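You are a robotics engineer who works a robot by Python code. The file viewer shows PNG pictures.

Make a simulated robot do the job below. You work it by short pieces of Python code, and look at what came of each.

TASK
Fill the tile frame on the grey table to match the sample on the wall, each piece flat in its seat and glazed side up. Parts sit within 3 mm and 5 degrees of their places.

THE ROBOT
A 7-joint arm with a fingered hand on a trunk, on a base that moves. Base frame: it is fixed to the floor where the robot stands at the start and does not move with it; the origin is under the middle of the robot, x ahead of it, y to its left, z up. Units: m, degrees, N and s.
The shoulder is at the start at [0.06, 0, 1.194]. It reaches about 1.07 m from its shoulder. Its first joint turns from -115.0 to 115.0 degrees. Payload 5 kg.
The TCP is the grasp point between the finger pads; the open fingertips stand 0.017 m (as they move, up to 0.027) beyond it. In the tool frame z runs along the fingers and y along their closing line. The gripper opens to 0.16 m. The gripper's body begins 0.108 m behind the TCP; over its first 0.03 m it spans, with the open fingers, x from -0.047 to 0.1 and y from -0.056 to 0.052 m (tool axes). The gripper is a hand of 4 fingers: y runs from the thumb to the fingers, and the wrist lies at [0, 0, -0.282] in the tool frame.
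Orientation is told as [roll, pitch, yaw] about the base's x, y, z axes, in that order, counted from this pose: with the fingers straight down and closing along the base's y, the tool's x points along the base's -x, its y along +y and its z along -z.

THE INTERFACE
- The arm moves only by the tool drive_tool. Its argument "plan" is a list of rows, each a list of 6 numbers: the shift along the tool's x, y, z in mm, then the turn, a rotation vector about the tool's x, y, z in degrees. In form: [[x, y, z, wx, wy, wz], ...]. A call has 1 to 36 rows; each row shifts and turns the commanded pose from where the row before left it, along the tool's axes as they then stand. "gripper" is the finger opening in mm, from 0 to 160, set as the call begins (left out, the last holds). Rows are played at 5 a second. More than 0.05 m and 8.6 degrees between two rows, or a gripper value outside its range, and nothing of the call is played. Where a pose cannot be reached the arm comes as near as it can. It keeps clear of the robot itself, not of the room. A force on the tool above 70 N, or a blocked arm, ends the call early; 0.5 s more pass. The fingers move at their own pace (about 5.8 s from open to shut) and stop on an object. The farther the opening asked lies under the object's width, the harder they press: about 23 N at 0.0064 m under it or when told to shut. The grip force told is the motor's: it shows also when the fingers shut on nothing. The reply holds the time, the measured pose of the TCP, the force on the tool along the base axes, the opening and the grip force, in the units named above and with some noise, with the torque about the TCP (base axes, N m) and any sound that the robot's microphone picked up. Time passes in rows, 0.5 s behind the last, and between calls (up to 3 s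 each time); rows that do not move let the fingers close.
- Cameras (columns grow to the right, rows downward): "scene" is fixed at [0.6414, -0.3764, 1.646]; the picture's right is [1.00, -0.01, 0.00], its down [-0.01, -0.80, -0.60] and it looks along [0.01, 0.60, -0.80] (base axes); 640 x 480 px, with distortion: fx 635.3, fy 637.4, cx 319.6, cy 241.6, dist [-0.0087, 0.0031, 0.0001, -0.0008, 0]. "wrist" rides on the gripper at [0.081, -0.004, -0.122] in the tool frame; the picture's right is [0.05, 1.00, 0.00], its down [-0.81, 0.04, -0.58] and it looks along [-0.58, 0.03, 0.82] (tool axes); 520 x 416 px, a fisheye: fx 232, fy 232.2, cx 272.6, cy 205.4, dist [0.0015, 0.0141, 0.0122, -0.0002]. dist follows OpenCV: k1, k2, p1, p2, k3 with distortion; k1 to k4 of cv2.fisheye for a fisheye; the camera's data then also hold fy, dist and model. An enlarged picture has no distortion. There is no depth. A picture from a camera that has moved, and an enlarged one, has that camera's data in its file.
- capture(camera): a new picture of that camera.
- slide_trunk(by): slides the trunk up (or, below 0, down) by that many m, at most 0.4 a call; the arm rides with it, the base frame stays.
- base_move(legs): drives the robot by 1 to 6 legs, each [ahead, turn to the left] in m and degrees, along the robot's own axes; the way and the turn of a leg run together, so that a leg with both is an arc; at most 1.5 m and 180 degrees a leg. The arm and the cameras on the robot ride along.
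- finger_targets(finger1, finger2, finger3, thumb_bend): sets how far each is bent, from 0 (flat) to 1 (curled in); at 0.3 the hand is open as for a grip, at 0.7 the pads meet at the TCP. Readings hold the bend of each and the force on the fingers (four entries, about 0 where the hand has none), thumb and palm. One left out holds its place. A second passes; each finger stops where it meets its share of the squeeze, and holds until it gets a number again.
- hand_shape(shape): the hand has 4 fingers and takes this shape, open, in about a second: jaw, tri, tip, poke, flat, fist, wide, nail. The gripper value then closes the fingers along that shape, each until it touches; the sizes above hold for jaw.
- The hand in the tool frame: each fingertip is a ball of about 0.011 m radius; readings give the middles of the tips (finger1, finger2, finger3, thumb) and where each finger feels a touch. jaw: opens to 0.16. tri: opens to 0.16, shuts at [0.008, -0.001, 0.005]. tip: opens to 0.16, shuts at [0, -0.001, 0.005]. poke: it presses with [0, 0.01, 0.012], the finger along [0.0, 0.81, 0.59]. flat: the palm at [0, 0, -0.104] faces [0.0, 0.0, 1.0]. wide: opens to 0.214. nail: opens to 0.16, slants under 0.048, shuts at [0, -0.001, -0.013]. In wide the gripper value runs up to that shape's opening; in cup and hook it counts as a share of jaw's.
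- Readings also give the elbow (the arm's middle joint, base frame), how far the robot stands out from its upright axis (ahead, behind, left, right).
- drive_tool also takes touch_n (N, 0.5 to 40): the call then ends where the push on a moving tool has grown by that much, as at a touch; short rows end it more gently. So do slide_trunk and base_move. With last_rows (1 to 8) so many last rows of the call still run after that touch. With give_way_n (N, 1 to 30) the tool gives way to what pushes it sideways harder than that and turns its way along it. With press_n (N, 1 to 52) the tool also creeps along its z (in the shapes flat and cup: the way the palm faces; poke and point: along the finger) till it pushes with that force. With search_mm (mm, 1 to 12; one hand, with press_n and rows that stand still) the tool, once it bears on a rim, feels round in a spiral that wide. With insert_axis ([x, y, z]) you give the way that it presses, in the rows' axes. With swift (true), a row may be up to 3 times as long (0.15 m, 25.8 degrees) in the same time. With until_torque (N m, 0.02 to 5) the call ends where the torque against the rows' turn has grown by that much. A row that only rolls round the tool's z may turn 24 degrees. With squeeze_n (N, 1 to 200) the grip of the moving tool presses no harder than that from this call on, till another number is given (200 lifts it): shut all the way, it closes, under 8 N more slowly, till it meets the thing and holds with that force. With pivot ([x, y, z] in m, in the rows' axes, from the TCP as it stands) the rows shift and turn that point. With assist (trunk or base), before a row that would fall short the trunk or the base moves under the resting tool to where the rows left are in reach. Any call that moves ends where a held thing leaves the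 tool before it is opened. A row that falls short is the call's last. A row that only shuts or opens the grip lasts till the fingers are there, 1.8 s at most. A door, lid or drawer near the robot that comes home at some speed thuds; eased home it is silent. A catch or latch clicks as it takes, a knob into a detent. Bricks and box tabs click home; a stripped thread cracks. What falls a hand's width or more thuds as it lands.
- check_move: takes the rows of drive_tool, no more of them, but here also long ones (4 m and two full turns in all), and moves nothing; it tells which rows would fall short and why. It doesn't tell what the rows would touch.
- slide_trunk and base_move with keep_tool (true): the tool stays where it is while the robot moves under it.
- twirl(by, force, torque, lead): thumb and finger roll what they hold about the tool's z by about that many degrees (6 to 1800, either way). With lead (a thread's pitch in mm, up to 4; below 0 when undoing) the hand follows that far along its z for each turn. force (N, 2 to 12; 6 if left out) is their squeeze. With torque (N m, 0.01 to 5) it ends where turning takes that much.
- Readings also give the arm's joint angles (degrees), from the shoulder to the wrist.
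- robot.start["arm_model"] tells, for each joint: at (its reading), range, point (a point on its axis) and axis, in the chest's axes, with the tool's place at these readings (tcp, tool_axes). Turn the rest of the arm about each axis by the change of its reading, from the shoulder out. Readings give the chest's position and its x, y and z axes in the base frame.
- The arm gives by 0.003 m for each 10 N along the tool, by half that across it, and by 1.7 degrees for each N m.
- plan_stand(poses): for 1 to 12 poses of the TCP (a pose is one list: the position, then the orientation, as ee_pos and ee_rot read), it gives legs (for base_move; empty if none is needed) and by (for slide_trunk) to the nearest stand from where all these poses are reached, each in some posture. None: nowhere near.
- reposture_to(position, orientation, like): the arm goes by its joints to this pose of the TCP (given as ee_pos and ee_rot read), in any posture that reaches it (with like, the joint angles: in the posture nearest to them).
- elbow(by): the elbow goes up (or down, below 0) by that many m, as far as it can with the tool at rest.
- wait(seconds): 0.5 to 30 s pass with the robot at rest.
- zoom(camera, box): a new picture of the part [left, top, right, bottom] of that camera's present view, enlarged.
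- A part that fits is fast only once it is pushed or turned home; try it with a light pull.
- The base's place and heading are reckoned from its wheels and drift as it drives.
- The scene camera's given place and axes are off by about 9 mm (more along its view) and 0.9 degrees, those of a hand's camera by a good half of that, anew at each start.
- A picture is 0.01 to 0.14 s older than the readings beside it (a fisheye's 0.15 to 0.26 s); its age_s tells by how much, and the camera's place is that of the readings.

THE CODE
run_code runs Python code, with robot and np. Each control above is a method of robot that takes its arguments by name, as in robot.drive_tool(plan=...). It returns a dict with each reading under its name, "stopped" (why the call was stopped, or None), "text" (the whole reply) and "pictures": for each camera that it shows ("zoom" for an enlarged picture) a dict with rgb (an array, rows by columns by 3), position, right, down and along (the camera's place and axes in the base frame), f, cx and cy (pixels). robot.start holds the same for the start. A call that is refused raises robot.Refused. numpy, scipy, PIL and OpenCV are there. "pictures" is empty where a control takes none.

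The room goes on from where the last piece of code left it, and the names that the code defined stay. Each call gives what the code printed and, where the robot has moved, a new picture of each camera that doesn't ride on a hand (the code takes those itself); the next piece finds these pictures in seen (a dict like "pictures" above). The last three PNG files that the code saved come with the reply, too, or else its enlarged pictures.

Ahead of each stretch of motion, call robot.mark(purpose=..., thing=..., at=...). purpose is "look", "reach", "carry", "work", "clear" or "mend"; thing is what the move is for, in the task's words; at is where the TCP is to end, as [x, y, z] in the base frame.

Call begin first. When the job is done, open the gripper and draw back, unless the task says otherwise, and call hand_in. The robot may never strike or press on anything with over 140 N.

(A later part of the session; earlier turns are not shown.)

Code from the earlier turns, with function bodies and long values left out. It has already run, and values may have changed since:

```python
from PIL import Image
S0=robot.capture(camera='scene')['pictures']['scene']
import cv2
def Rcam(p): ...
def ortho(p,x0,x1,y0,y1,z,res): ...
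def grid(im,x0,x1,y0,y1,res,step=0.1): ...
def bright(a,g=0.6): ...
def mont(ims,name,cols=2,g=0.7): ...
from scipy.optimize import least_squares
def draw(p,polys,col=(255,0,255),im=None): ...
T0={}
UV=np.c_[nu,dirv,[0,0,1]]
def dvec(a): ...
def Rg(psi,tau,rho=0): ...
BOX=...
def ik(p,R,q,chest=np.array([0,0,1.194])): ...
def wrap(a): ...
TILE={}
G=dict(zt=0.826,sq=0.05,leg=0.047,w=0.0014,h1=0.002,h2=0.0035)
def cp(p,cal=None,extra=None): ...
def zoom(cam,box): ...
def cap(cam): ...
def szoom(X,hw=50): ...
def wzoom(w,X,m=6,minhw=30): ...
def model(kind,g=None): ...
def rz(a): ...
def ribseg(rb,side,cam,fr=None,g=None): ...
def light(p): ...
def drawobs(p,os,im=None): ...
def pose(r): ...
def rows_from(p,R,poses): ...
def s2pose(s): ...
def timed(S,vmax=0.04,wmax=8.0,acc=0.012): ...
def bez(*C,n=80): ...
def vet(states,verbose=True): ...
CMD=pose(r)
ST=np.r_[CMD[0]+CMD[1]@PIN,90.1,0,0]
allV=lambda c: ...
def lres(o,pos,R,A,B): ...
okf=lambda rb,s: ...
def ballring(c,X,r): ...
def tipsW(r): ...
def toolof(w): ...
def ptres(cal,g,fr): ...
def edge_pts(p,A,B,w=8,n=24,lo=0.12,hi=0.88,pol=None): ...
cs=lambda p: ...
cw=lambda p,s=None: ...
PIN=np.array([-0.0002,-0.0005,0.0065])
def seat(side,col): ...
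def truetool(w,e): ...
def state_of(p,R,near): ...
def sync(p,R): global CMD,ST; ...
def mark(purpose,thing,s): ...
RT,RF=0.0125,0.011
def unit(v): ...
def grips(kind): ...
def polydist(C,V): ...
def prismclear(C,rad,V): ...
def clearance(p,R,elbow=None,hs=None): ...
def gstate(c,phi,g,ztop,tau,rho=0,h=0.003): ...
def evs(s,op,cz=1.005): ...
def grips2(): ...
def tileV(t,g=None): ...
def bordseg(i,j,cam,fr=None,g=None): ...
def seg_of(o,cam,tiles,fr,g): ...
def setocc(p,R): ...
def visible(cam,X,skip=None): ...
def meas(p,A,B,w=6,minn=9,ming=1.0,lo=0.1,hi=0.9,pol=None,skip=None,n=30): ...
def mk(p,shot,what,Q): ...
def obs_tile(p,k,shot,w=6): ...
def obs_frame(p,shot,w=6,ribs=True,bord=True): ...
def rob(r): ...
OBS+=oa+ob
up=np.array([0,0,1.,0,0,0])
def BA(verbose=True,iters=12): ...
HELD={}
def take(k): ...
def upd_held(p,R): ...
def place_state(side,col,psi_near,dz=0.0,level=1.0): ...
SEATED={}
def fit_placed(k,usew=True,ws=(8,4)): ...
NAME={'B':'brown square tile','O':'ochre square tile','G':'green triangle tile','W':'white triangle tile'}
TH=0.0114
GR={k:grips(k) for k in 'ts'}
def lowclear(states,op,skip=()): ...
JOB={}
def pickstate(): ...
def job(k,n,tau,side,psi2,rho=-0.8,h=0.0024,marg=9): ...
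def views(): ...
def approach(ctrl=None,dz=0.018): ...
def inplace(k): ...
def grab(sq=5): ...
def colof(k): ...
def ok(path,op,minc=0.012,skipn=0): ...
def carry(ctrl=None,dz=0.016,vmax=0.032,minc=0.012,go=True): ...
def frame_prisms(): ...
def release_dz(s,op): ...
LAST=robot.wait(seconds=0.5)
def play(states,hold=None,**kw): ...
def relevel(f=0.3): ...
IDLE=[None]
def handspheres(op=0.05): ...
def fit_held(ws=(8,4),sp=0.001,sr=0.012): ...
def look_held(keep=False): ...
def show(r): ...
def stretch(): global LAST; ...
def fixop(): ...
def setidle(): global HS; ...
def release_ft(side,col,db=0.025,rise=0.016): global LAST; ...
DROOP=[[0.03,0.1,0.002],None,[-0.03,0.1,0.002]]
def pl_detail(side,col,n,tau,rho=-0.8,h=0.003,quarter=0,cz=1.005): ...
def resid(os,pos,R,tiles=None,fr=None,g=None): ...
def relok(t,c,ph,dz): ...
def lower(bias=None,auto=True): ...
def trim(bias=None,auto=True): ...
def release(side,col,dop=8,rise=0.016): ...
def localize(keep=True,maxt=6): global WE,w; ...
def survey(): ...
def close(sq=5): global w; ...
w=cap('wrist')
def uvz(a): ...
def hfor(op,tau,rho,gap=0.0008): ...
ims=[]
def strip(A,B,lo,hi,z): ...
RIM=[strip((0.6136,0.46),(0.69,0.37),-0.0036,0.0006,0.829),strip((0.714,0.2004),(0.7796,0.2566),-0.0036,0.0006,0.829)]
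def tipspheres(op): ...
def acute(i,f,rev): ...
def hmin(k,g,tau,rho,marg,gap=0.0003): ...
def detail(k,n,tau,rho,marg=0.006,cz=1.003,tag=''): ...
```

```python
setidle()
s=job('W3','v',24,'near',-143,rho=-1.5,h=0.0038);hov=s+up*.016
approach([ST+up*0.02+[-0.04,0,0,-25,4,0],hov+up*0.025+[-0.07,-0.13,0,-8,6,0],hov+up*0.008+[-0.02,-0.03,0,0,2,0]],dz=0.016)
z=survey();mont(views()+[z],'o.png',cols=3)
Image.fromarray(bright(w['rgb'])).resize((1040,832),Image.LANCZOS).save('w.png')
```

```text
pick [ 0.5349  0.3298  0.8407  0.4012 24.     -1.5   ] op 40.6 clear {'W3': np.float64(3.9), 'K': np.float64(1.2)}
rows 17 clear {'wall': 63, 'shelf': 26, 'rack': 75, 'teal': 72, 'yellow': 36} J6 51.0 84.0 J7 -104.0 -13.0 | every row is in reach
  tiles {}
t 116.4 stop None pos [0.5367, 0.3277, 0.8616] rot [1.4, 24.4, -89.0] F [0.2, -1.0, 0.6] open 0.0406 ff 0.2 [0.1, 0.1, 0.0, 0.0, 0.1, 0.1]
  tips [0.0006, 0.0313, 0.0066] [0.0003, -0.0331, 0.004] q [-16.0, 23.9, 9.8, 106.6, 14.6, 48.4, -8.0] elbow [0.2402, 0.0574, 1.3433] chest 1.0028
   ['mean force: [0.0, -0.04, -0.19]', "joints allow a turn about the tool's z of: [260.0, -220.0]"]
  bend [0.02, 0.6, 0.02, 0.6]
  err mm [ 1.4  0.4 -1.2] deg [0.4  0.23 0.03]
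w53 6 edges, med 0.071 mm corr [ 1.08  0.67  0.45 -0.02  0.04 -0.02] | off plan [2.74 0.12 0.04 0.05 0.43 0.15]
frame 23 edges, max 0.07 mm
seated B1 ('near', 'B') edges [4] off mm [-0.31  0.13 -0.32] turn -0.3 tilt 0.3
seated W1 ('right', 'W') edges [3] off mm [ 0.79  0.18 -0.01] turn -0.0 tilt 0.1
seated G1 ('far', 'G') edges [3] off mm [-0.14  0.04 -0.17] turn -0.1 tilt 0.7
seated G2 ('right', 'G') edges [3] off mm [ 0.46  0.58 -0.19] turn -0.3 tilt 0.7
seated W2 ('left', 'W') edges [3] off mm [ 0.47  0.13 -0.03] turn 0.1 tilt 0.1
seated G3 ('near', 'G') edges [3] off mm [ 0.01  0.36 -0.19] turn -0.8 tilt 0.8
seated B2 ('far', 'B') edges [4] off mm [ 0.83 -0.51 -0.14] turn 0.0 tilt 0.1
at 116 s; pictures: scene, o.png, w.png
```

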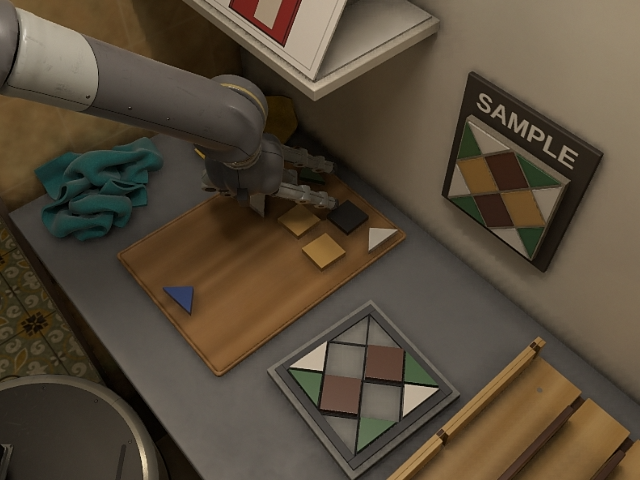

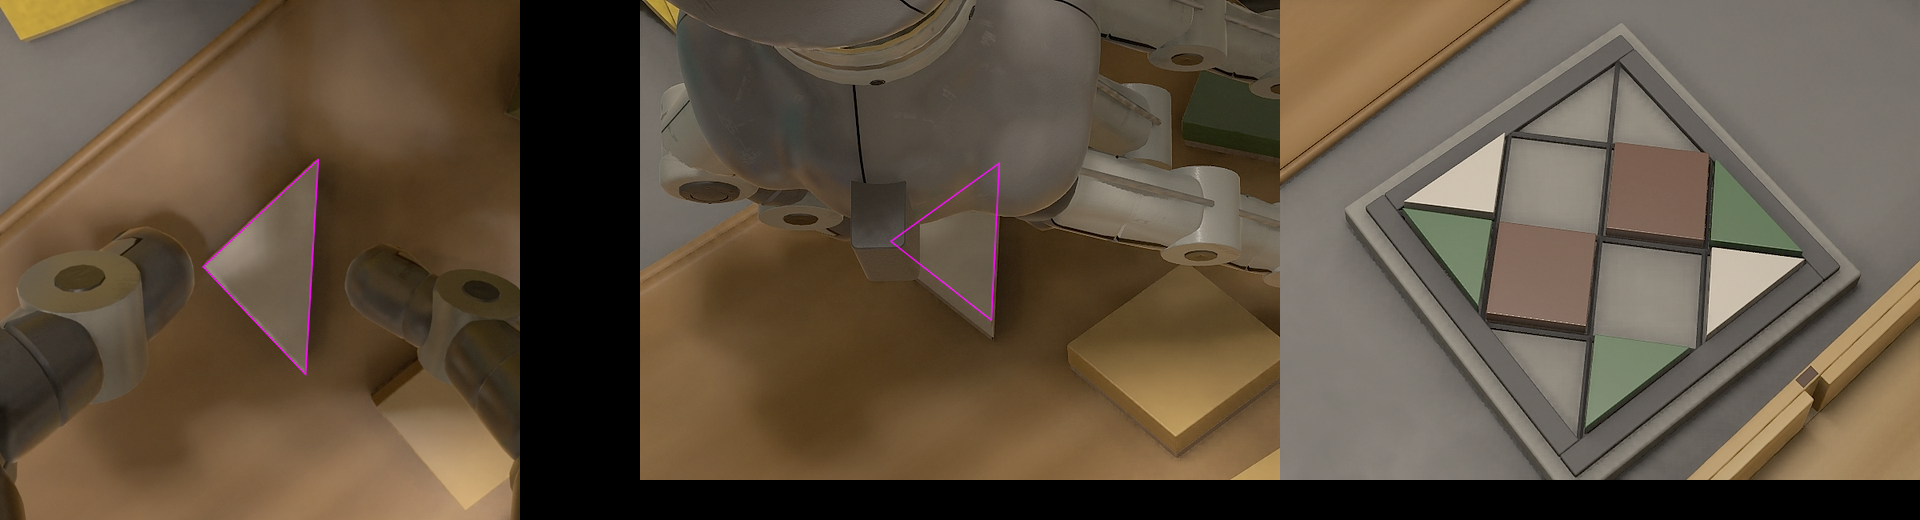

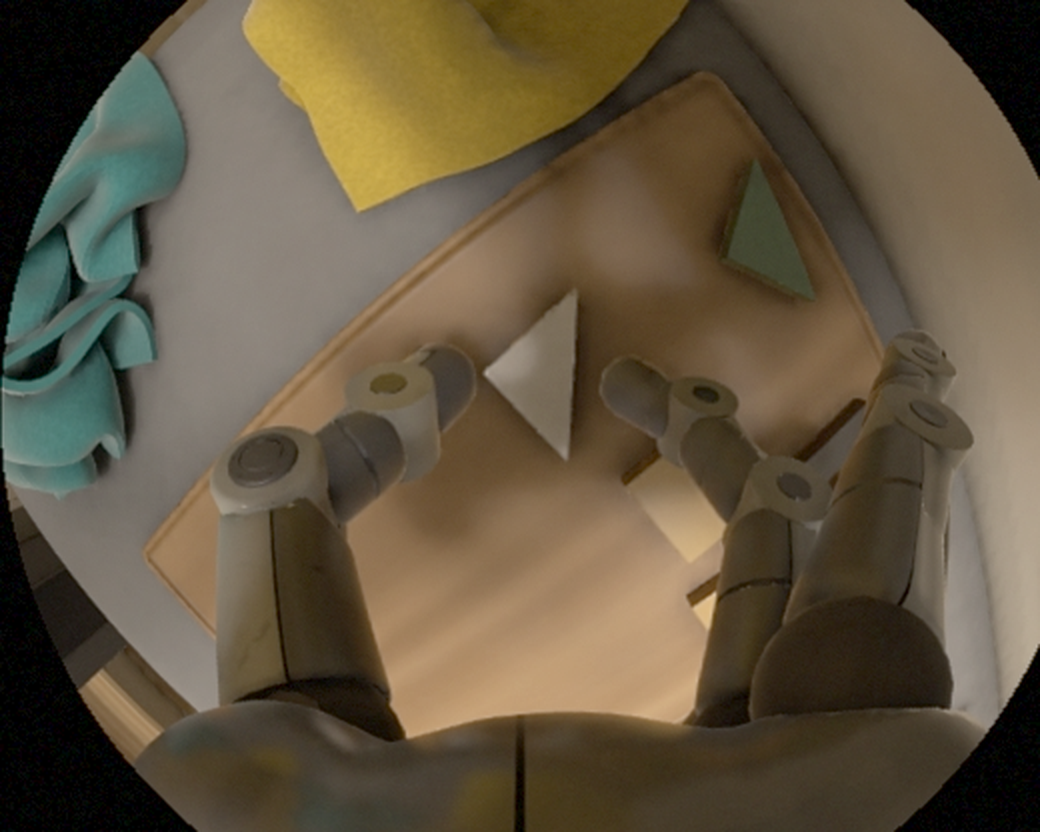

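```python
a=[grid(ortho(pp,0.42,0.70,0.33,0.58,0.825,0.0005),0.42,0.70,0.33,0.58,0.0005,0.05) for pp in (cp(w,None,WE),cs(S0))];mont(a,'o2.png',g=0.5)
setidle();grab(sq=3.5);print(LAST['fingertips'])
```

```text
t 118.0 stop None pos [0.534, 0.3263, 0.8476] rot [1.4, 24.0, -89.1] F [0.1, 0.0, 0.2] open 0.0406 ff 0.0 [0.0, 0.1, 0.1, 0.0, 0.0, 0.0]
  tips [0.0006, 0.0313, 0.0066] [0.0003, -0.0331, 0.004] q [-16.2, 24.7, 9.9, 107.7, 15.3, 46.2, -7.8] elbow [0.2491, 0.0605, 1.3398] chest 1.0028
   ['mean force: [-0.09, 0.16, -0.11]', "joints allow a turn about the tool's z of: [260.0, -220.0]"]
  bend [0.02, 0.6, 0.02, 0.6]
  err mm [-1.3 -1.   0.8] deg [ 0.    0.22 -0.07]
w54 6 edges, med 0.076 mm corr [ 1.17  0.82  1.04 -0.02  0.01  0.05] | off plan [-1.09  0.41  0.98  0.03 -0.08  0.18]
  at grasp, off [-1.1  0.4  1. ]
  tile check 3 edges, max 0.30 mm
t 119.3 stop None pos [0.5342, 0.3262, 0.8481] rot [1.5, 24.0, -89.0] F [0.1, -0.3, 1.3] open 0.026 ff 3.2 [0.1, 3.0, 0.7, 0.1, 3.1, 0.1]
  tips [-0.0008, 0.0242, 0.0059] [0.0005, -0.0261, 0.0036] q [-16.2, 24.7, 9.9, 107.7, 15.3, 46.1, -7.8] elbow [0.2491, 0.0605, 1.3398] chest 1.0028
   ['mean force: [0.03, 0.13, 0.39]', 'touch: [-, [-0.002, 0.0162, 0.0102], [-0.0356, 0.1197, -0.0021], [-0.0016, -0.0177, 0.0105]]', "joints allow a turn about the tool's z of: [260.0, -220.0]"]
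  bend [0.08, 0.63, 0.09, 0.64]
  err mm [ 0.  -1.5  0.4] deg [ 0.09 -0.05 -0.04]
held W3 edges 3 1 res 0.1 moved in hand mm [-0.02 -0.66 -0.01] deg [-0.02  0.03  0.02] | c [0.5394 0.3298 0.8369] phi 0.4 tilt 0.0
[[0.0295, 0.1167, -0.0081], [-0.0008, 0.0242, 0.0059], [-0.0294, 0.1161, -0.008], [0.0005, -0.0261, 0.0036]]
at 119 s; pictures: scene, o2.png, o1.png
```

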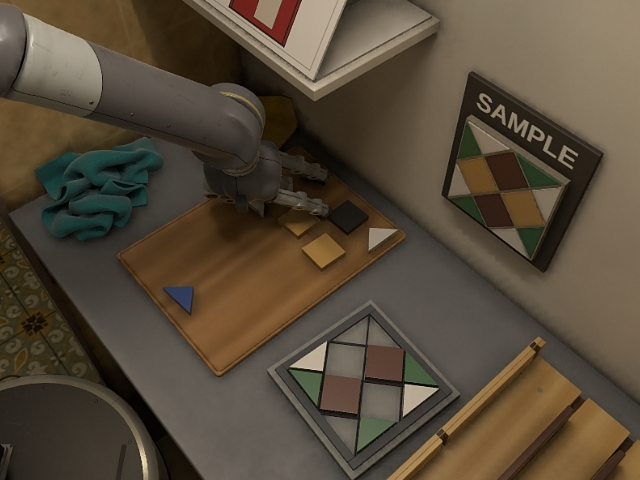

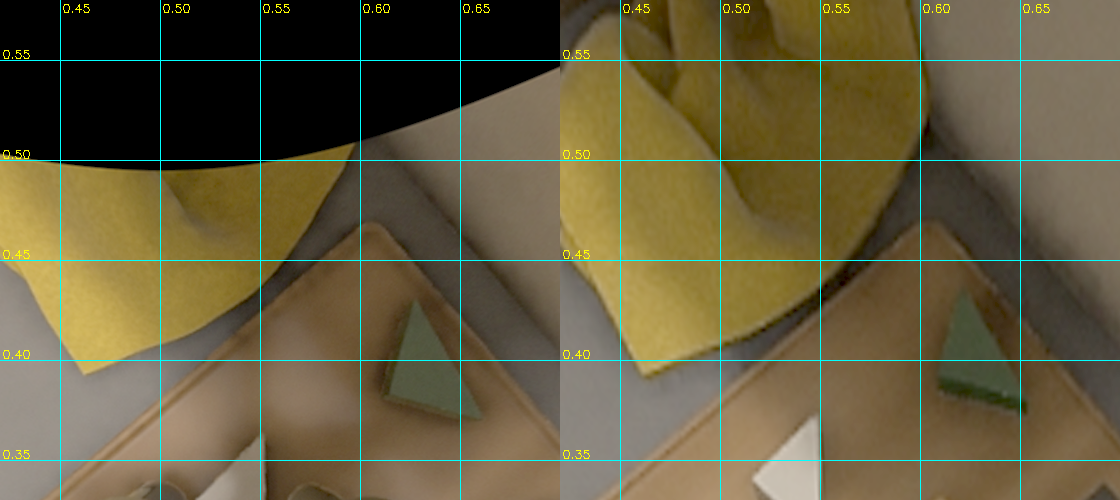

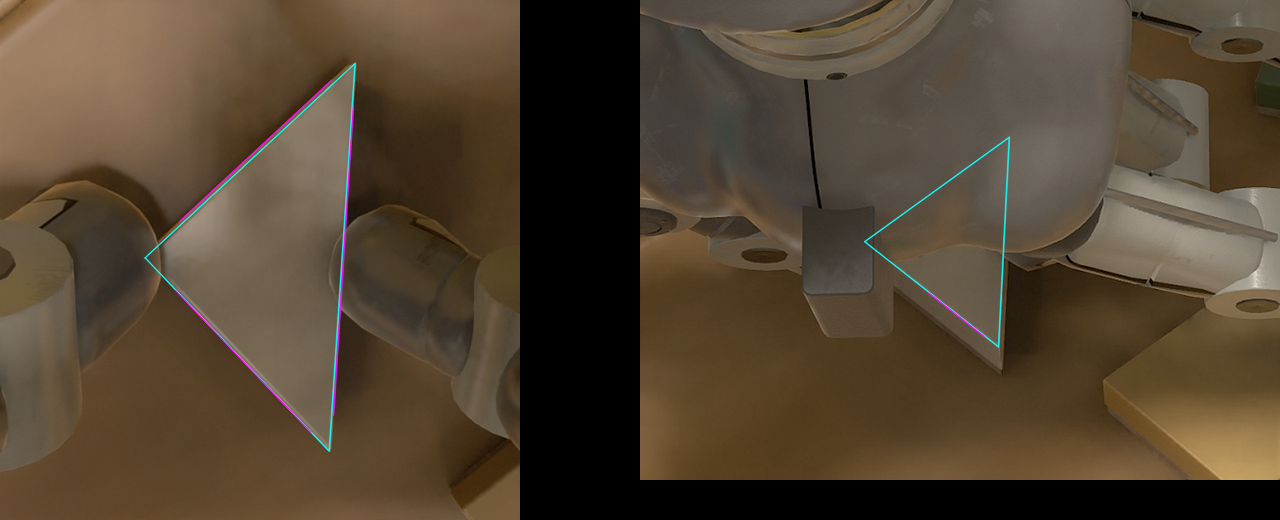

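```python
BOX['yellow']=([0.6,0.02,0.8],[0.8,0.17,0.875]);BOX['yelflat']=([0.6,-0.03,0.8],[0.8,0.17,0.829])
def carry2(ctrl,dz=0.016,vmax=0.032,minc=0.012,go=True,skipn=3,acc=0.005):
    k=JOB['k'];hov=place_state(JOB['side'],k[0],JOB['psi2'],dz);print('hover',hov)
    path=timed(bez(ST,*ctrl(hov),hov,n=160),vmax=vmax,acc=acc)
    print(np.c_[(path[:6,:3]-ST[:3])@UV*1000,path[:6,3:]].round(1))
    if not ok(path,LAST['opening'],minc,skipn) or not go: print('NOT PLAYED');return False
    mark('carry',NAME[k[0]],place_state(JOB['side'],k[0],JOB['psi2']));play(path)
    a,ims=look_held(keep=True);mont(a,'o.png');print('seat',seat(JOB['side'],k[0]));return not LAST['stopped']
def D(u=0,v=0,z=0,psi=0,tau=0,rho=0): return np.r_[uvz([u,v,z]),psi,tau,rho]
IDLE[0]=[[.03,.108,-.002],None,[-.03,.108,-.002]]
carry2(lambda hov:[ST+D(z=.02,rho=-3),ST+D(-.005,0,.03,rho=-6),ST+D(-.12,-.03,.045,rho=-6),hov+D(-0.02,.03,.035,psi=5),hov+D(z=.02)])
```

```text
hover [   0.6773   -0.0657    0.8683 -143.1606   23.8799   -1.4007]
[[ -0.   -0.    2.4   0.4  23.9  -1.8]
 [ -1.6  -0.5   9.3   0.3  23.9  -2.9]
 [ -9.1  -5.   17.2  -0.8  23.9  -4.2]
 [-20.9 -15.1  23.1  -3.9  23.9  -4.9]
 [-34.8 -30.6  28.   -9.1  23.9  -5.4]
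 [-48.7 -49.6  32.  -15.7  23.9  -5.5]]
rows 26 clear {'wall': 68, 'shelf': 35, 'rack': 64, 'teal': 74, 'yelflat': 41} J6 28.0 53.0 J7 -14.0 150.0 | every row is in reach
  tiles {}
t 120.6 stop stopped in row 4: the held thing left the tool; the commanded pose is now the measured one pos [0.5282, 0.3087, 0.8686] rot [5.2, 23.9, -90.4] F [-0.4, 0.1, 0.7] open 0.0095 ff 0.0 [0.0, 0.1, 0.0, 0.0, 0.1, 0.0]
  tips [-0.0007, 0.0147, 0.0058] [-0.0005, -0.0182, 0.0043] q [-15.9, 19.1, 9.4, 112.8, 17.0, 42.1, -6.0] elbow [0.2151, 0.0507, 1.356] chest 1.0027
   ["joints allow a turn about the tool's z of: [260.0, -220.0]", 'stopped in row 4: the held thing left the tool; the commanded pose is now the measured one']
  bend [0.02, 0.68, 0.01, 0.67]
  err mm [0. 0. 0.] deg [0. 0. 0.]
w55 3 edges, med 0.016 mm corr [-0.1  -0.42 -0.34  0.01 -0.   -0.  ] | off plan [  0.21   1.14   0.79 140.68   0.01  -3.37]
held W3 edges 0 1 res 0.08 moved in hand mm [0.35 0.35 0.14] deg [ 0.46  0.06 -1.08] | c [0.5347 0.3121 0.8584] phi -1.4 tilt 3.4
seat (array([ 0.6727, -0.0687,  0.8355]), np.float64(-143.23284359149153))
at 121 s; pictures: scene, o.png
```

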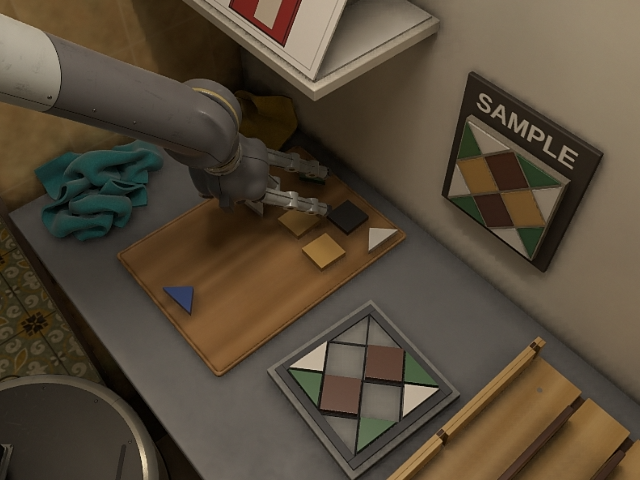

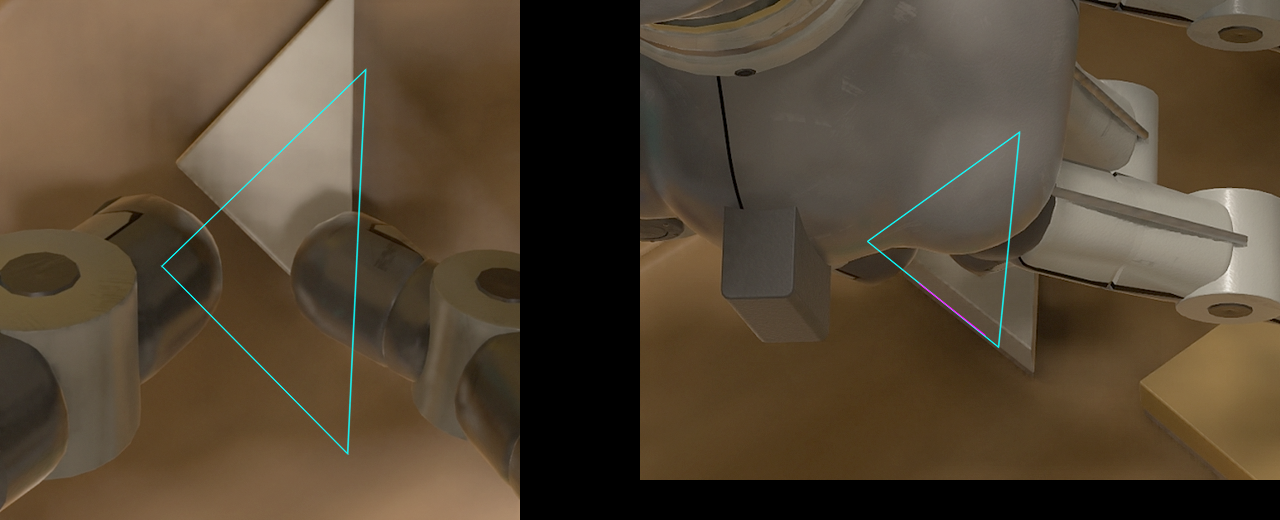

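```python
OBS[:]=[o for o in OBS if o['shot']!='w55']
HELD.clear();TILE['W3']=dict(kind='t',c=TILE['W3_0']['c'].copy(),phi=TILE['W3_0']['phi'],unsure=True)
LAST=robot.wait(seconds=0.5);setidle();localize(keep=False);print(ST,LAST['opening'])
def refit_tray(k,ws=(14,7,4)):
    t=TILE[k];Z=[szoom(t['c'],hw=45),wzoom(w,tileV(t),m=16)];Z[1]['extra']=WE;Cs=[cp(z,None,z.get('extra')) for z in Z];c0=t['c'].copy();p0=t['phi'];x=np.zeros(3)
    def st(x): t['c']=c0+[x[0],x[1],0];t['phi']=p0+np.degrees(x[2])
    for ww in ws:
        O=[obs_tile(z,k,'h',ww) for z in Z]
        def f(x): st(x);return np.concatenate([rob(resid(o,cc['position'],Rcam(cc))/(.00005*ww)) for o,cc in zip(O,Cs) if o]+[x/[.005,.005,.2]])
        x=least_squares(f,x,x_scale=1e-3).x;st(x)
    print(k,'moved',(x[:2]*1000).round(2),np.degrees(x[2]).round(2),[len(o) for o in O]);return [drawobs(z,o,draw(cc,[tileV(t)],(0,255,255))) for z,o,cc in zip(Z,O,Cs)]
a=refit_tray('W3');TILE['W3']['unsure']=False
z=zoom('scene',[260,150,420,280]);mont(a+[draw(cp(z),allV(z))],'o.png',cols=3)
```

```text
w56 3 edges, med 0.046 mm corr [-0.38 -0.01 -0.46  0.01 -0.    0.  ] | off plan [-0.19 -0.47  0.07  0.03 -0.04  0.04]
[ 0.5283  0.3118  0.8634 -2.4521 23.8482 -4.7329] -0.0030999999999999986
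W3 moved [-2.12  0.18] -0.18 [1, 2]
at 121 s; pictures: scene, o.png
```

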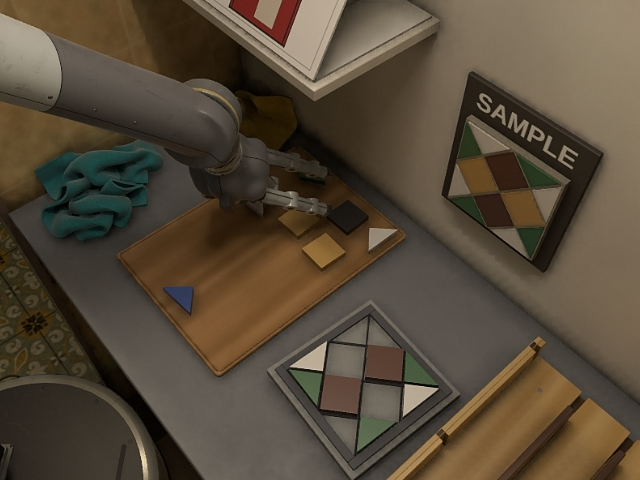

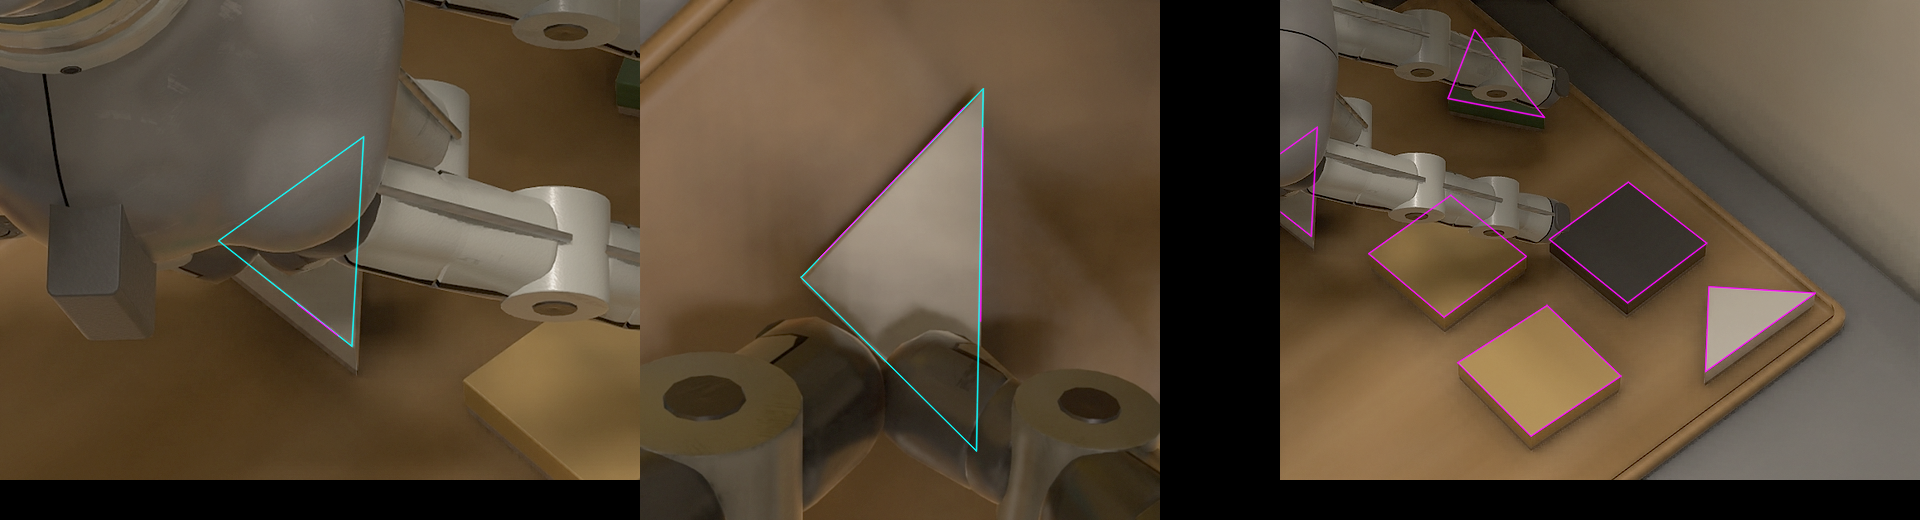

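```python
def tipheights():
    p,R=CMD;return [round(((p+R@np.array(LAST['fingertips'][i]))[2]-G['zt'])*1000,1) for i in(1,3)]
def grab(sq=5,purpose='reach',via=None,hTmax=5.9,tol=1.8):
    s=pickstate();k=JOB['k'];mark(purpose,NAME[k[0]],s);v=np.zeros(6) if via is None else via
    play(timed(bez(ST,s+up*0.009+v,s+up*0.003+v,s),vmax=0.004,acc=0.002),touch_n=3.5);setidle();localize()
    e=(ST-s)[:3]*1000;print('  at grasp, off',e.round(1),'hF,hT',tipheights())
    if not inplace(k) or np.hypot(*e[:2])>tol or (tipheights()[1]>hTmax and LAST['finger forces'][4]<0.3): mont(views(),'o.png');print('NOT CLOSED');return False
    close(sq);print('  hF,hT',tipheights());return True
s=job('W3','v',23,'near',-143,rho=-1.2,h=0.0025);hov=s+up*.017
mark('mend',NAME['W'],s)
path=timed(bez(ST,hov+up*.004,hov),vmax=0.004,acc=0.003,wmax=1);vet(path)
play(path,gripper=JOB['op']);setidle();localize(keep=False);refit_tray('W3',(6,4));localize(keep=False)
if LAST['opening']>0.038: grab(5,'mend')
```

```text
pick [ 0.5328  0.33    0.8394  0.2181 23.     -1.2   ] op 40.6 clear {'W3': np.float64(3.6), 'K': np.float64(0.5)}
rows 7 clear {'wall': 65, 'shelf': 23, 'teal': 80, 'yelflat': 54} J6 45.0 51.0 J7 -11.0 -11.0 | every row is in reach
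t 123.2 stop None pos [0.5318, 0.3275, 0.8621] rot [1.3, 23.3, -89.3] F [0.0, 0.0, -0.4] open 0.0414 ff 0.1 [0.1, 0.1, 0.0, 0.0, 0.1, 0.1]
  tips [-0.0005, 0.03, 0.0059] [0.0, -0.033, 0.0037] q [-17.2, 23.5, 9.3, 107.0, 13.3, 48.1, -5.9] elbow [0.2387, 0.0608, 1.3438] chest 1.0028
   ['mean force: [0.02, -0.23, -0.54]', "joints allow a turn about the tool's z of: [260.0, -220.0]"]
  bend [0.01, 0.6, 0.01, 0.6]
  err mm [-1.4 -0.1 -0.4] deg [ 0.31  0.01 -0.03]
w57 6 edges, med 0.080 mm corr [ 1.13 -1.2   0.65  0.02  0.03 -0.01] | off plan [ 0.85  1.01 -1.47  0.05  0.19 -0.14]
W3 moved [-0.25 -0.1 ] 0.29 [2, 3]
w58 6 edges, med 0.060 mm corr [ 1.05 -1.13  0.47  0.01  0.03 -0.02] | off plan [-0.09 -0.04  0.19  0.01 -0.    0.  ]
t 125.0 stop None pos [0.5314, 0.3275, 0.847] rot [1.2, 22.9, -89.4] F [0.2, 0.4, 2.2] open 0.0414 ff 0.0 [0.1, 0.2, 0.0, 0.0, 2.4, 0.0]
  tips [-0.0005, 0.03, 0.0059] [0.0, -0.033, 0.0037] q [-17.3, 24.7, 9.3, 107.6, 13.7, 46.4, -5.8] elbow [0.2501, 0.063, 1.3385] chest 1.0028
   ['mean force: [-0.6, -0.35, 1.95]', 'touch: [-, -, -, [-0.008, -0.0371, 0.0176]]', "joints allow a turn about the tool's z of: [260.0, -220.0]"]
  bend [0.01, 0.6, 0.01, 0.59]
  err mm [-1.5  0.   1.5] deg [-0.1   0.09 -0.38]
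w59 7 edges, med 0.085 mm corr [0.31 0.28 0.34 0.   0.01 0.04] | off plan [-0.66 -0.38  1.26 -0.33 -0.18  0.04]
  at grasp, off [-0.7 -0.4  1.3] hF,hT [np.float64(4.8), np.float64(5.8)]
  tile check 3 edges, max 0.30 mm
t 126.5 stop None pos [0.5314, 0.3275, 0.8473] rot [1.4, 22.9, -89.3] F [-1.1, 0.0, 2.8] open 0.0286 ff 4.8 [0.0, 3.2, 2.0, 0.1, 4.4, 0.0]
  tips [0.0001, 0.0225, 0.0061] [0.0002, -0.029, 0.0039] q [-17.3, 24.6, 9.3, 107.7, 13.6, 46.1, -5.7] elbow [0.2501, 0.063, 1.3385] chest 1.0028
   ['mean force: [-0.77, -0.15, 2.77]', 'touch: [-, [-0.002, 0.0143, 0.0089], [-0.0353, 0.1239, -0.0027], [-0.002, -0.0226, 0.0111]]', "joints allow a turn about the tool's z of: [260.0, -220.0]"]
  bend [0.13, 0.64, 0.1, 0.62]
  err mm [-0.8  0.4  0.5] deg [ 0.09 -0.13 -0.03]
held W3 edges 3 1 res 0.12 moved in hand mm [-1.13 -2.48 -0.77] deg [-0.28 -0.1   0.7 ] | c [0.5352 0.3285 0.8371] phi -0.2 tilt 0.1
  hF,hT [np.float64(4.7), np.float64(5.5)]
at 127 s; pictures: scene, o1.png
```

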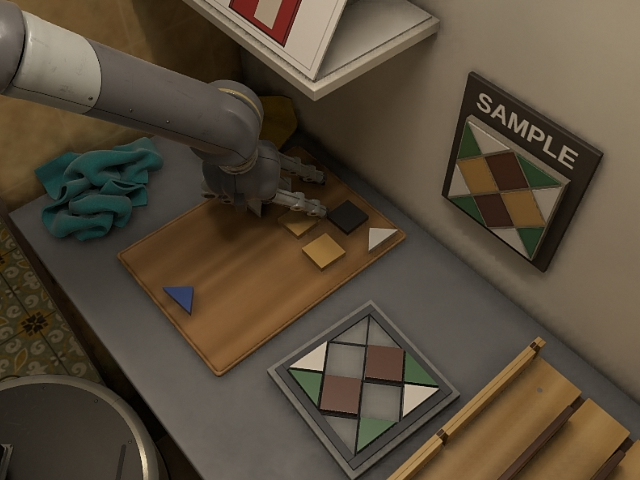

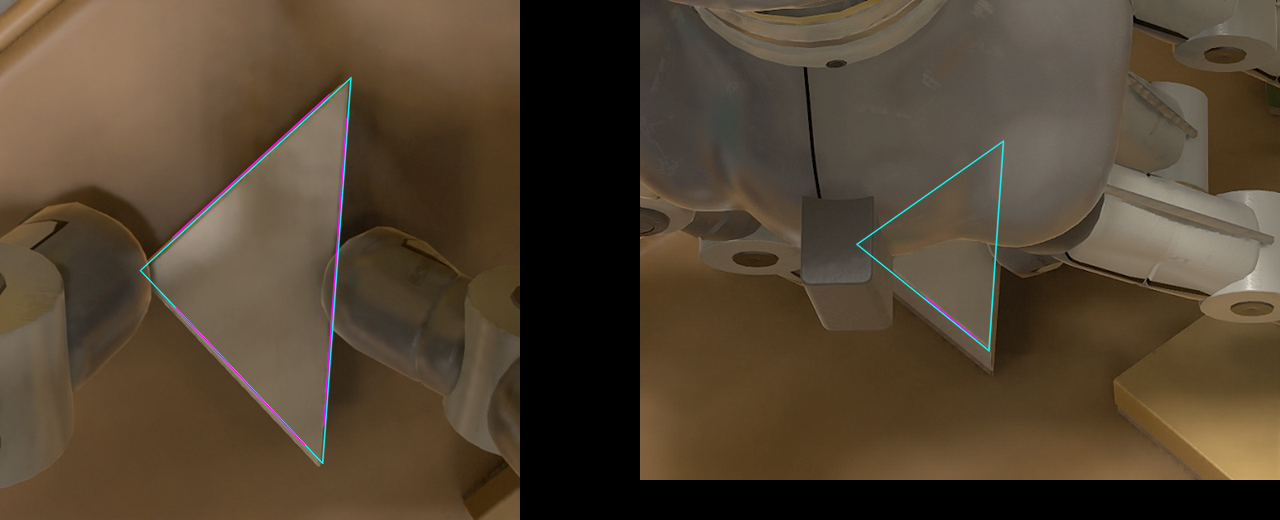

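```python
def liftcheck(d):
    H0=dict(HELD);op0=LAST['opening'];k=JOB['k'];mark('carry',NAME[k[0]],place_state(JOB['side'],k[0],JOB['psi2']))
    play(timed(bez(ST,ST+d*[0,0,.6,0,.3,.4],ST+d),vmax=0.006,acc=0.003))
    if LAST['stopped']: return False
    setidle();upd_held(*CMD);localize(keep=False);mont(fit_held(),'o1.png');print('opening',op0,LAST['opening'],LAST['fingertips'])
    return op0-LAST['opening']<0.0016 and LAST['finger forces'][1]>2
if liftcheck(D(-.010,-.004,.020,rho=-3.5)):
    IDLE[0]=DROOP
    carry2(lambda hov:[ST+D(-.015,0,.02,rho=-1),ST+D(-.11,-.03,.03,rho=-2),hov+D(-0.02,.03,.035,psi=5),hov+D(z=.02)],skipn=0)
```

```text
t 128.3 stop None pos [0.5274, 0.3165, 0.8651] rot [5.0, 22.8, -87.5] F [-0.6, 0.4, -1.2] open 0.0278 ff 3.1 [0.0, 2.5, 0.0, 0.0, 2.6, 0.1]
  tips [0.0001, 0.0225, 0.0061] [0.0002, -0.029, 0.0039] q [-16.6, 20.3, 9.6, 111.1, 14.5, 43.8, -6.6] elbow [0.2215, 0.0536, 1.352] chest 1.0028
   ['mean force: [-0.13, -0.02, -0.08]', 'touch: [-, [-0.0006, 0.0139, 0.0106], -, [-0.0011, -0.0194, 0.0082]]', "joints allow a turn about the tool's z of: [270.0, -220.0]"]
  bend [0.1, 0.64, 0.15, 0.62]
  err mm [ 0.7  0.8 -1.6] deg [0.05 0.28 0.34]
w60 3 edges, med 0.027 mm corr [-0.05  0.81  0.37 -0.02 -0.    0.  ] | off plan [ 0.28  1.26 -1.03  0.4   0.08  0.23]
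held W3 edges 3 1 res 0.07 moved in hand mm [-0.92  0.22 -0.11] deg [ 0.11  0.07 -0.28] | c [0.531  0.3194 0.8561] phi 0.5 tilt 3.3
opening 0.028700000000000003 0.028700000000000003 [[0.0302, 0.1138, -0.0049], [0.0001, 0.0225, 0.0061], [-0.03, 0.11, -0.0035], [0.0002, -0.029, 0.0039]]
hover [   0.6758   -0.0664    0.8667 -143.0708   22.8473   -1.3977]
[[ -1.6  -0.1   1.8   0.6  22.9  -4.8]
 [ -7.3  -1.7   5.7   0.3  22.9  -5. ]
 [-16.9  -7.   10.1  -1.1  22.9  -5.2]
 [-29.1 -17.5  14.3  -4.3  22.9  -5.3]
 [-42.5 -33.3  17.9  -9.5  22.9  -5.3]
 [-55.  -52.   20.8 -16.1  22.9  -5.2]]
rows 26 clear {'shelf': 41, 'rack': 61, 'teal': 79, 'yelflat': 52} J6 30.0 53.0 J7 -12.0 148.0 | every row is in reach
  tiles {}
t 134.3 stop stopped in row 28: the held thing left the tool; the commanded pose is now the measured one pos [0.6715, -0.0658, 0.8731] rot [1.5, 23.1, 127.4] F [0.5, 0.4, 1.0] open 0.0193 ff 0.0 [0.0, 0.0, 0.0, 0.1, 0.0, 0.0]
  tips [0.0, 0.0171, 0.0062] [0.0, -0.0247, 0.0037] q [-26.7, 30.1, -31.0, 99.2, -19.2, 48.6, 135.4] elbow [0.269, 0.0823, 1.3211] chest 1.0028
   ['mean force: [-0.03, -0.11, -0.12]', "joints allow a turn about the tool's z of: [120.0, -330.0]", 'stopped in row 28: the held thing left the tool; the commanded pose is now the measured one']
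  bend [0.06, 0.67, 0.05, 0.64]
  err mm [0. 0. 0.] deg [0. 0. 0.]
w61 36 edges, med 0.063 mm corr [ 0.44  0.01  1.1  -0.    0.02  0.04] | off plan [ 0.48 -0.55 -1.03 -0.01  0.02 -0.08]
held W3 edges 1 1 res 0.18 moved in hand mm [0.35 0.37 0.12] deg [ 0.11 -0.01 -0.25] | c [ 0.6706 -0.0709  0.8623] phi -143.0 tilt 0.1
seat (array([ 0.6727, -0.0687,  0.8355]), np.float64(-143.23284359149153))
at 135 s; pictures: scene, o1.png, o.png
```

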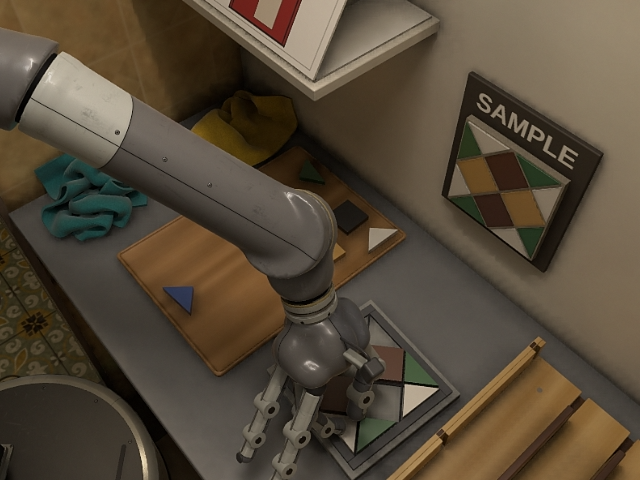

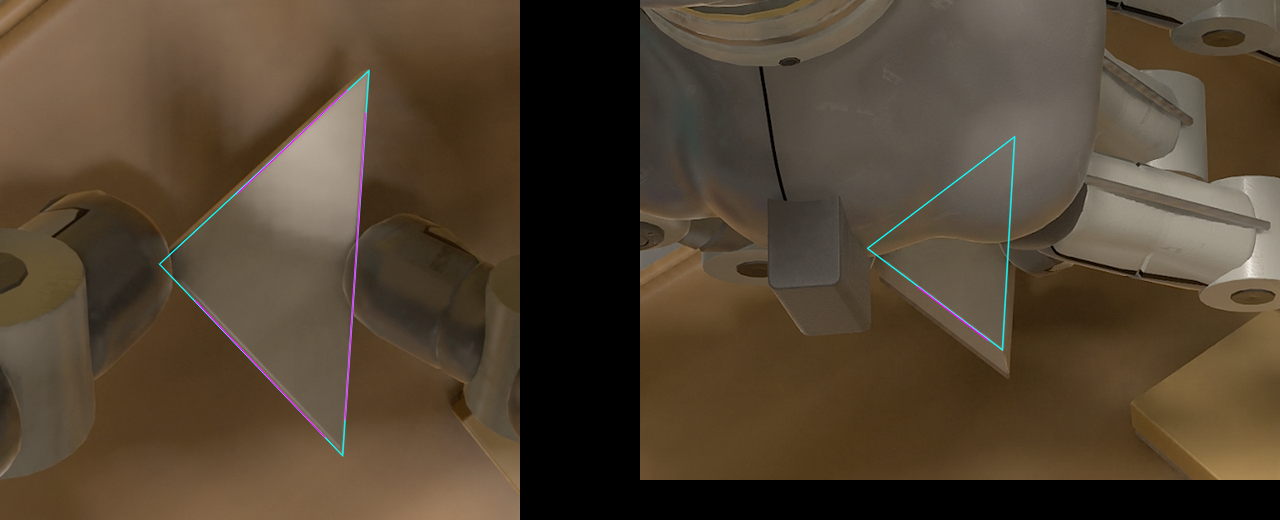

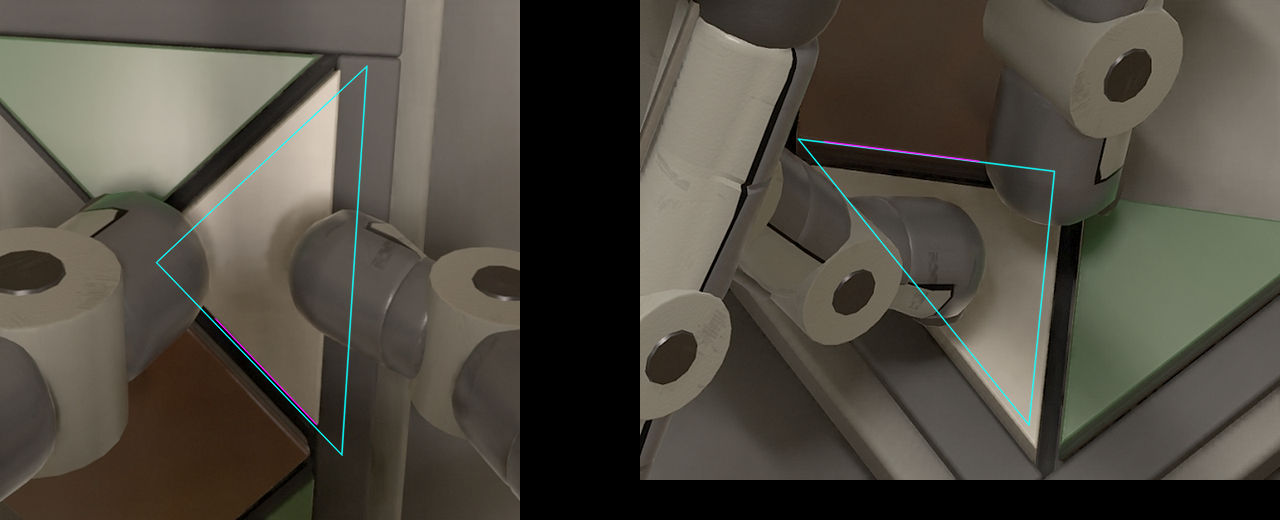

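```python
OBS[:]=[o for o in OBS if o['shot']!='w61']
HELD.clear();c,ph=seat('near','W');TILE['W3']=dict(kind='t',c=c+[0,0,TH],phi=ph,R=rz(ph),placed=True,unsure=True);SEATED['W3']=('near','W')
setidle();localize(keep=False);a=fit_placed('W3',ws=(7,4));z=szoom(TILE['W3']['c'],hw=32);mont(a+[z],'o.png',cols=3)
```

```text
w62 35 edges, med 0.056 mm corr [0.45 0.05 1.12 0.01 0.02 0.05] | off plan [-0.03  0.   -0.01 -0.    0.01 -0.01]
seated W3 ('near', 'W') edges [3, 3] off mm [-0.07 -0.7  -0.12] turn 0.1 tilt 0.2
at 135 s; pictures: o.png
```

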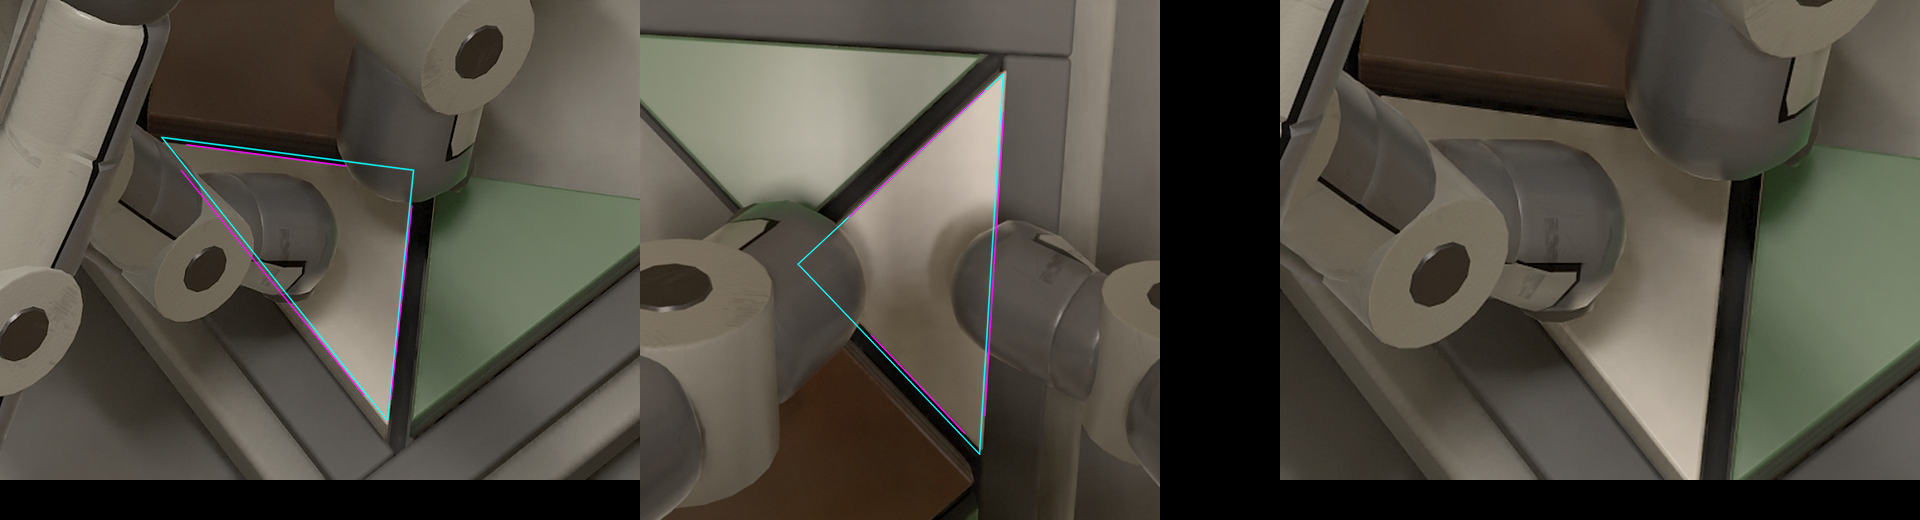

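```python
def tipspheres(op):
    d=(op-0.048)/2;hs=handspheres(op)
    return np.vstack([hs,[[x*a,y,0.0183,0.0005] for x in np.linspace(-1,1,9) for a,y in((.0065,0.0335+d),(.0077,-0.0409-d))]])
IDLE[0]=None;HS=handspheres(0.055)
g=dict(GR['s']['x']);g['P']=g['P']-dvec(g['off'])*0.0016
s=job('O2',g,23,'left',-8,rho=0,h=0.0032,marg=7.5);hov=s+up*.015
approach([ST+D(z=.03,psi=5),hov+D(-.14,-.08,.03,psi=-10),hov+D(-.03,0,.006)],dz=0.015)
z=survey();mont(views()+[z],'o.png',cols=3)
```

```text
pick [  0.6091   0.2867   0.8401 -46.7688  23.       0.    ] op 55.6 clear {'O1': np.float64(1.1), 'O2': np.float64(2.1)}
rows 17 clear {'shelf': 28, 'rack': 66} J6 30.0 52.0 J7 48.0 147.0 | every row is in reach
  tiles {}
t 138.9 stop None pos [0.6091, 0.2862, 0.8604] rot [0.1, 23.1, -136.8] F [-0.5, -0.1, 0.1] open 0.0551 ff 0.0 [0.1, 0.0, 0.1, 0.0, 0.0, 0.1]
  tips [-0.0001, 0.0379, 0.0071] [-0.0001, -0.04, 0.004] q [-18.3, 23.2, 7.2, 107.5, 1.1, 32.2, 55.5] elbow [0.2347, 0.0672, 1.3481] chest 1.0028
   ['mean force: [0.5, -0.09, 0.14]', "joints allow a turn about the tool's z of: [180.0, -270.0]"]
  bend [0.01, 0.56, 0.01, 0.56]
  err mm [ 1.4  1.5 -0.8] deg [ 0.   -0.14 -0.07]
w63 13 edges, med 0.086 mm corr [ 0.31 -1.22  0.32  0.01  0.07 -0.11] | off plan [ 1.94  1.73 -0.95  0.16  0.1  -0.33]
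frame 21 edges, max 0.08 mm
seated B1 ('near', 'B') edges [4] off mm [-0.32  0.12 -0.31] turn -0.3 tilt 0.3
seated W1 ('right', 'W') edges [3] off mm [ 0.78  0.19 -0.01] turn -0.0 tilt 0.1
seated G1 ('far', 'G') edges [3] off mm [-0.14  0.03 -0.17] turn -0.1 tilt 0.7
seated G2 ('right', 'G') edges [3] off mm [ 0.43  0.58 -0.19] turn -0.3 tilt 0.7
seated W2 ('left', 'W') edges [3] off mm [ 0.46  0.14 -0.04] turn 0.1 tilt 0.1
seated G3 ('near', 'G') edges [3] off mm [ 0.02  0.37 -0.19] turn -0.8 tilt 0.8
seated B2 ('far', 'B') edges [4] off mm [ 0.82 -0.51 -0.17] turn 0.0 tilt 0.1
seated W3 ('near', 'W') edges [3] off mm [ 0.02 -0.86  0.01] turn -0.1 tilt 0.1
at 139 s; pictures: scene, o.png
```

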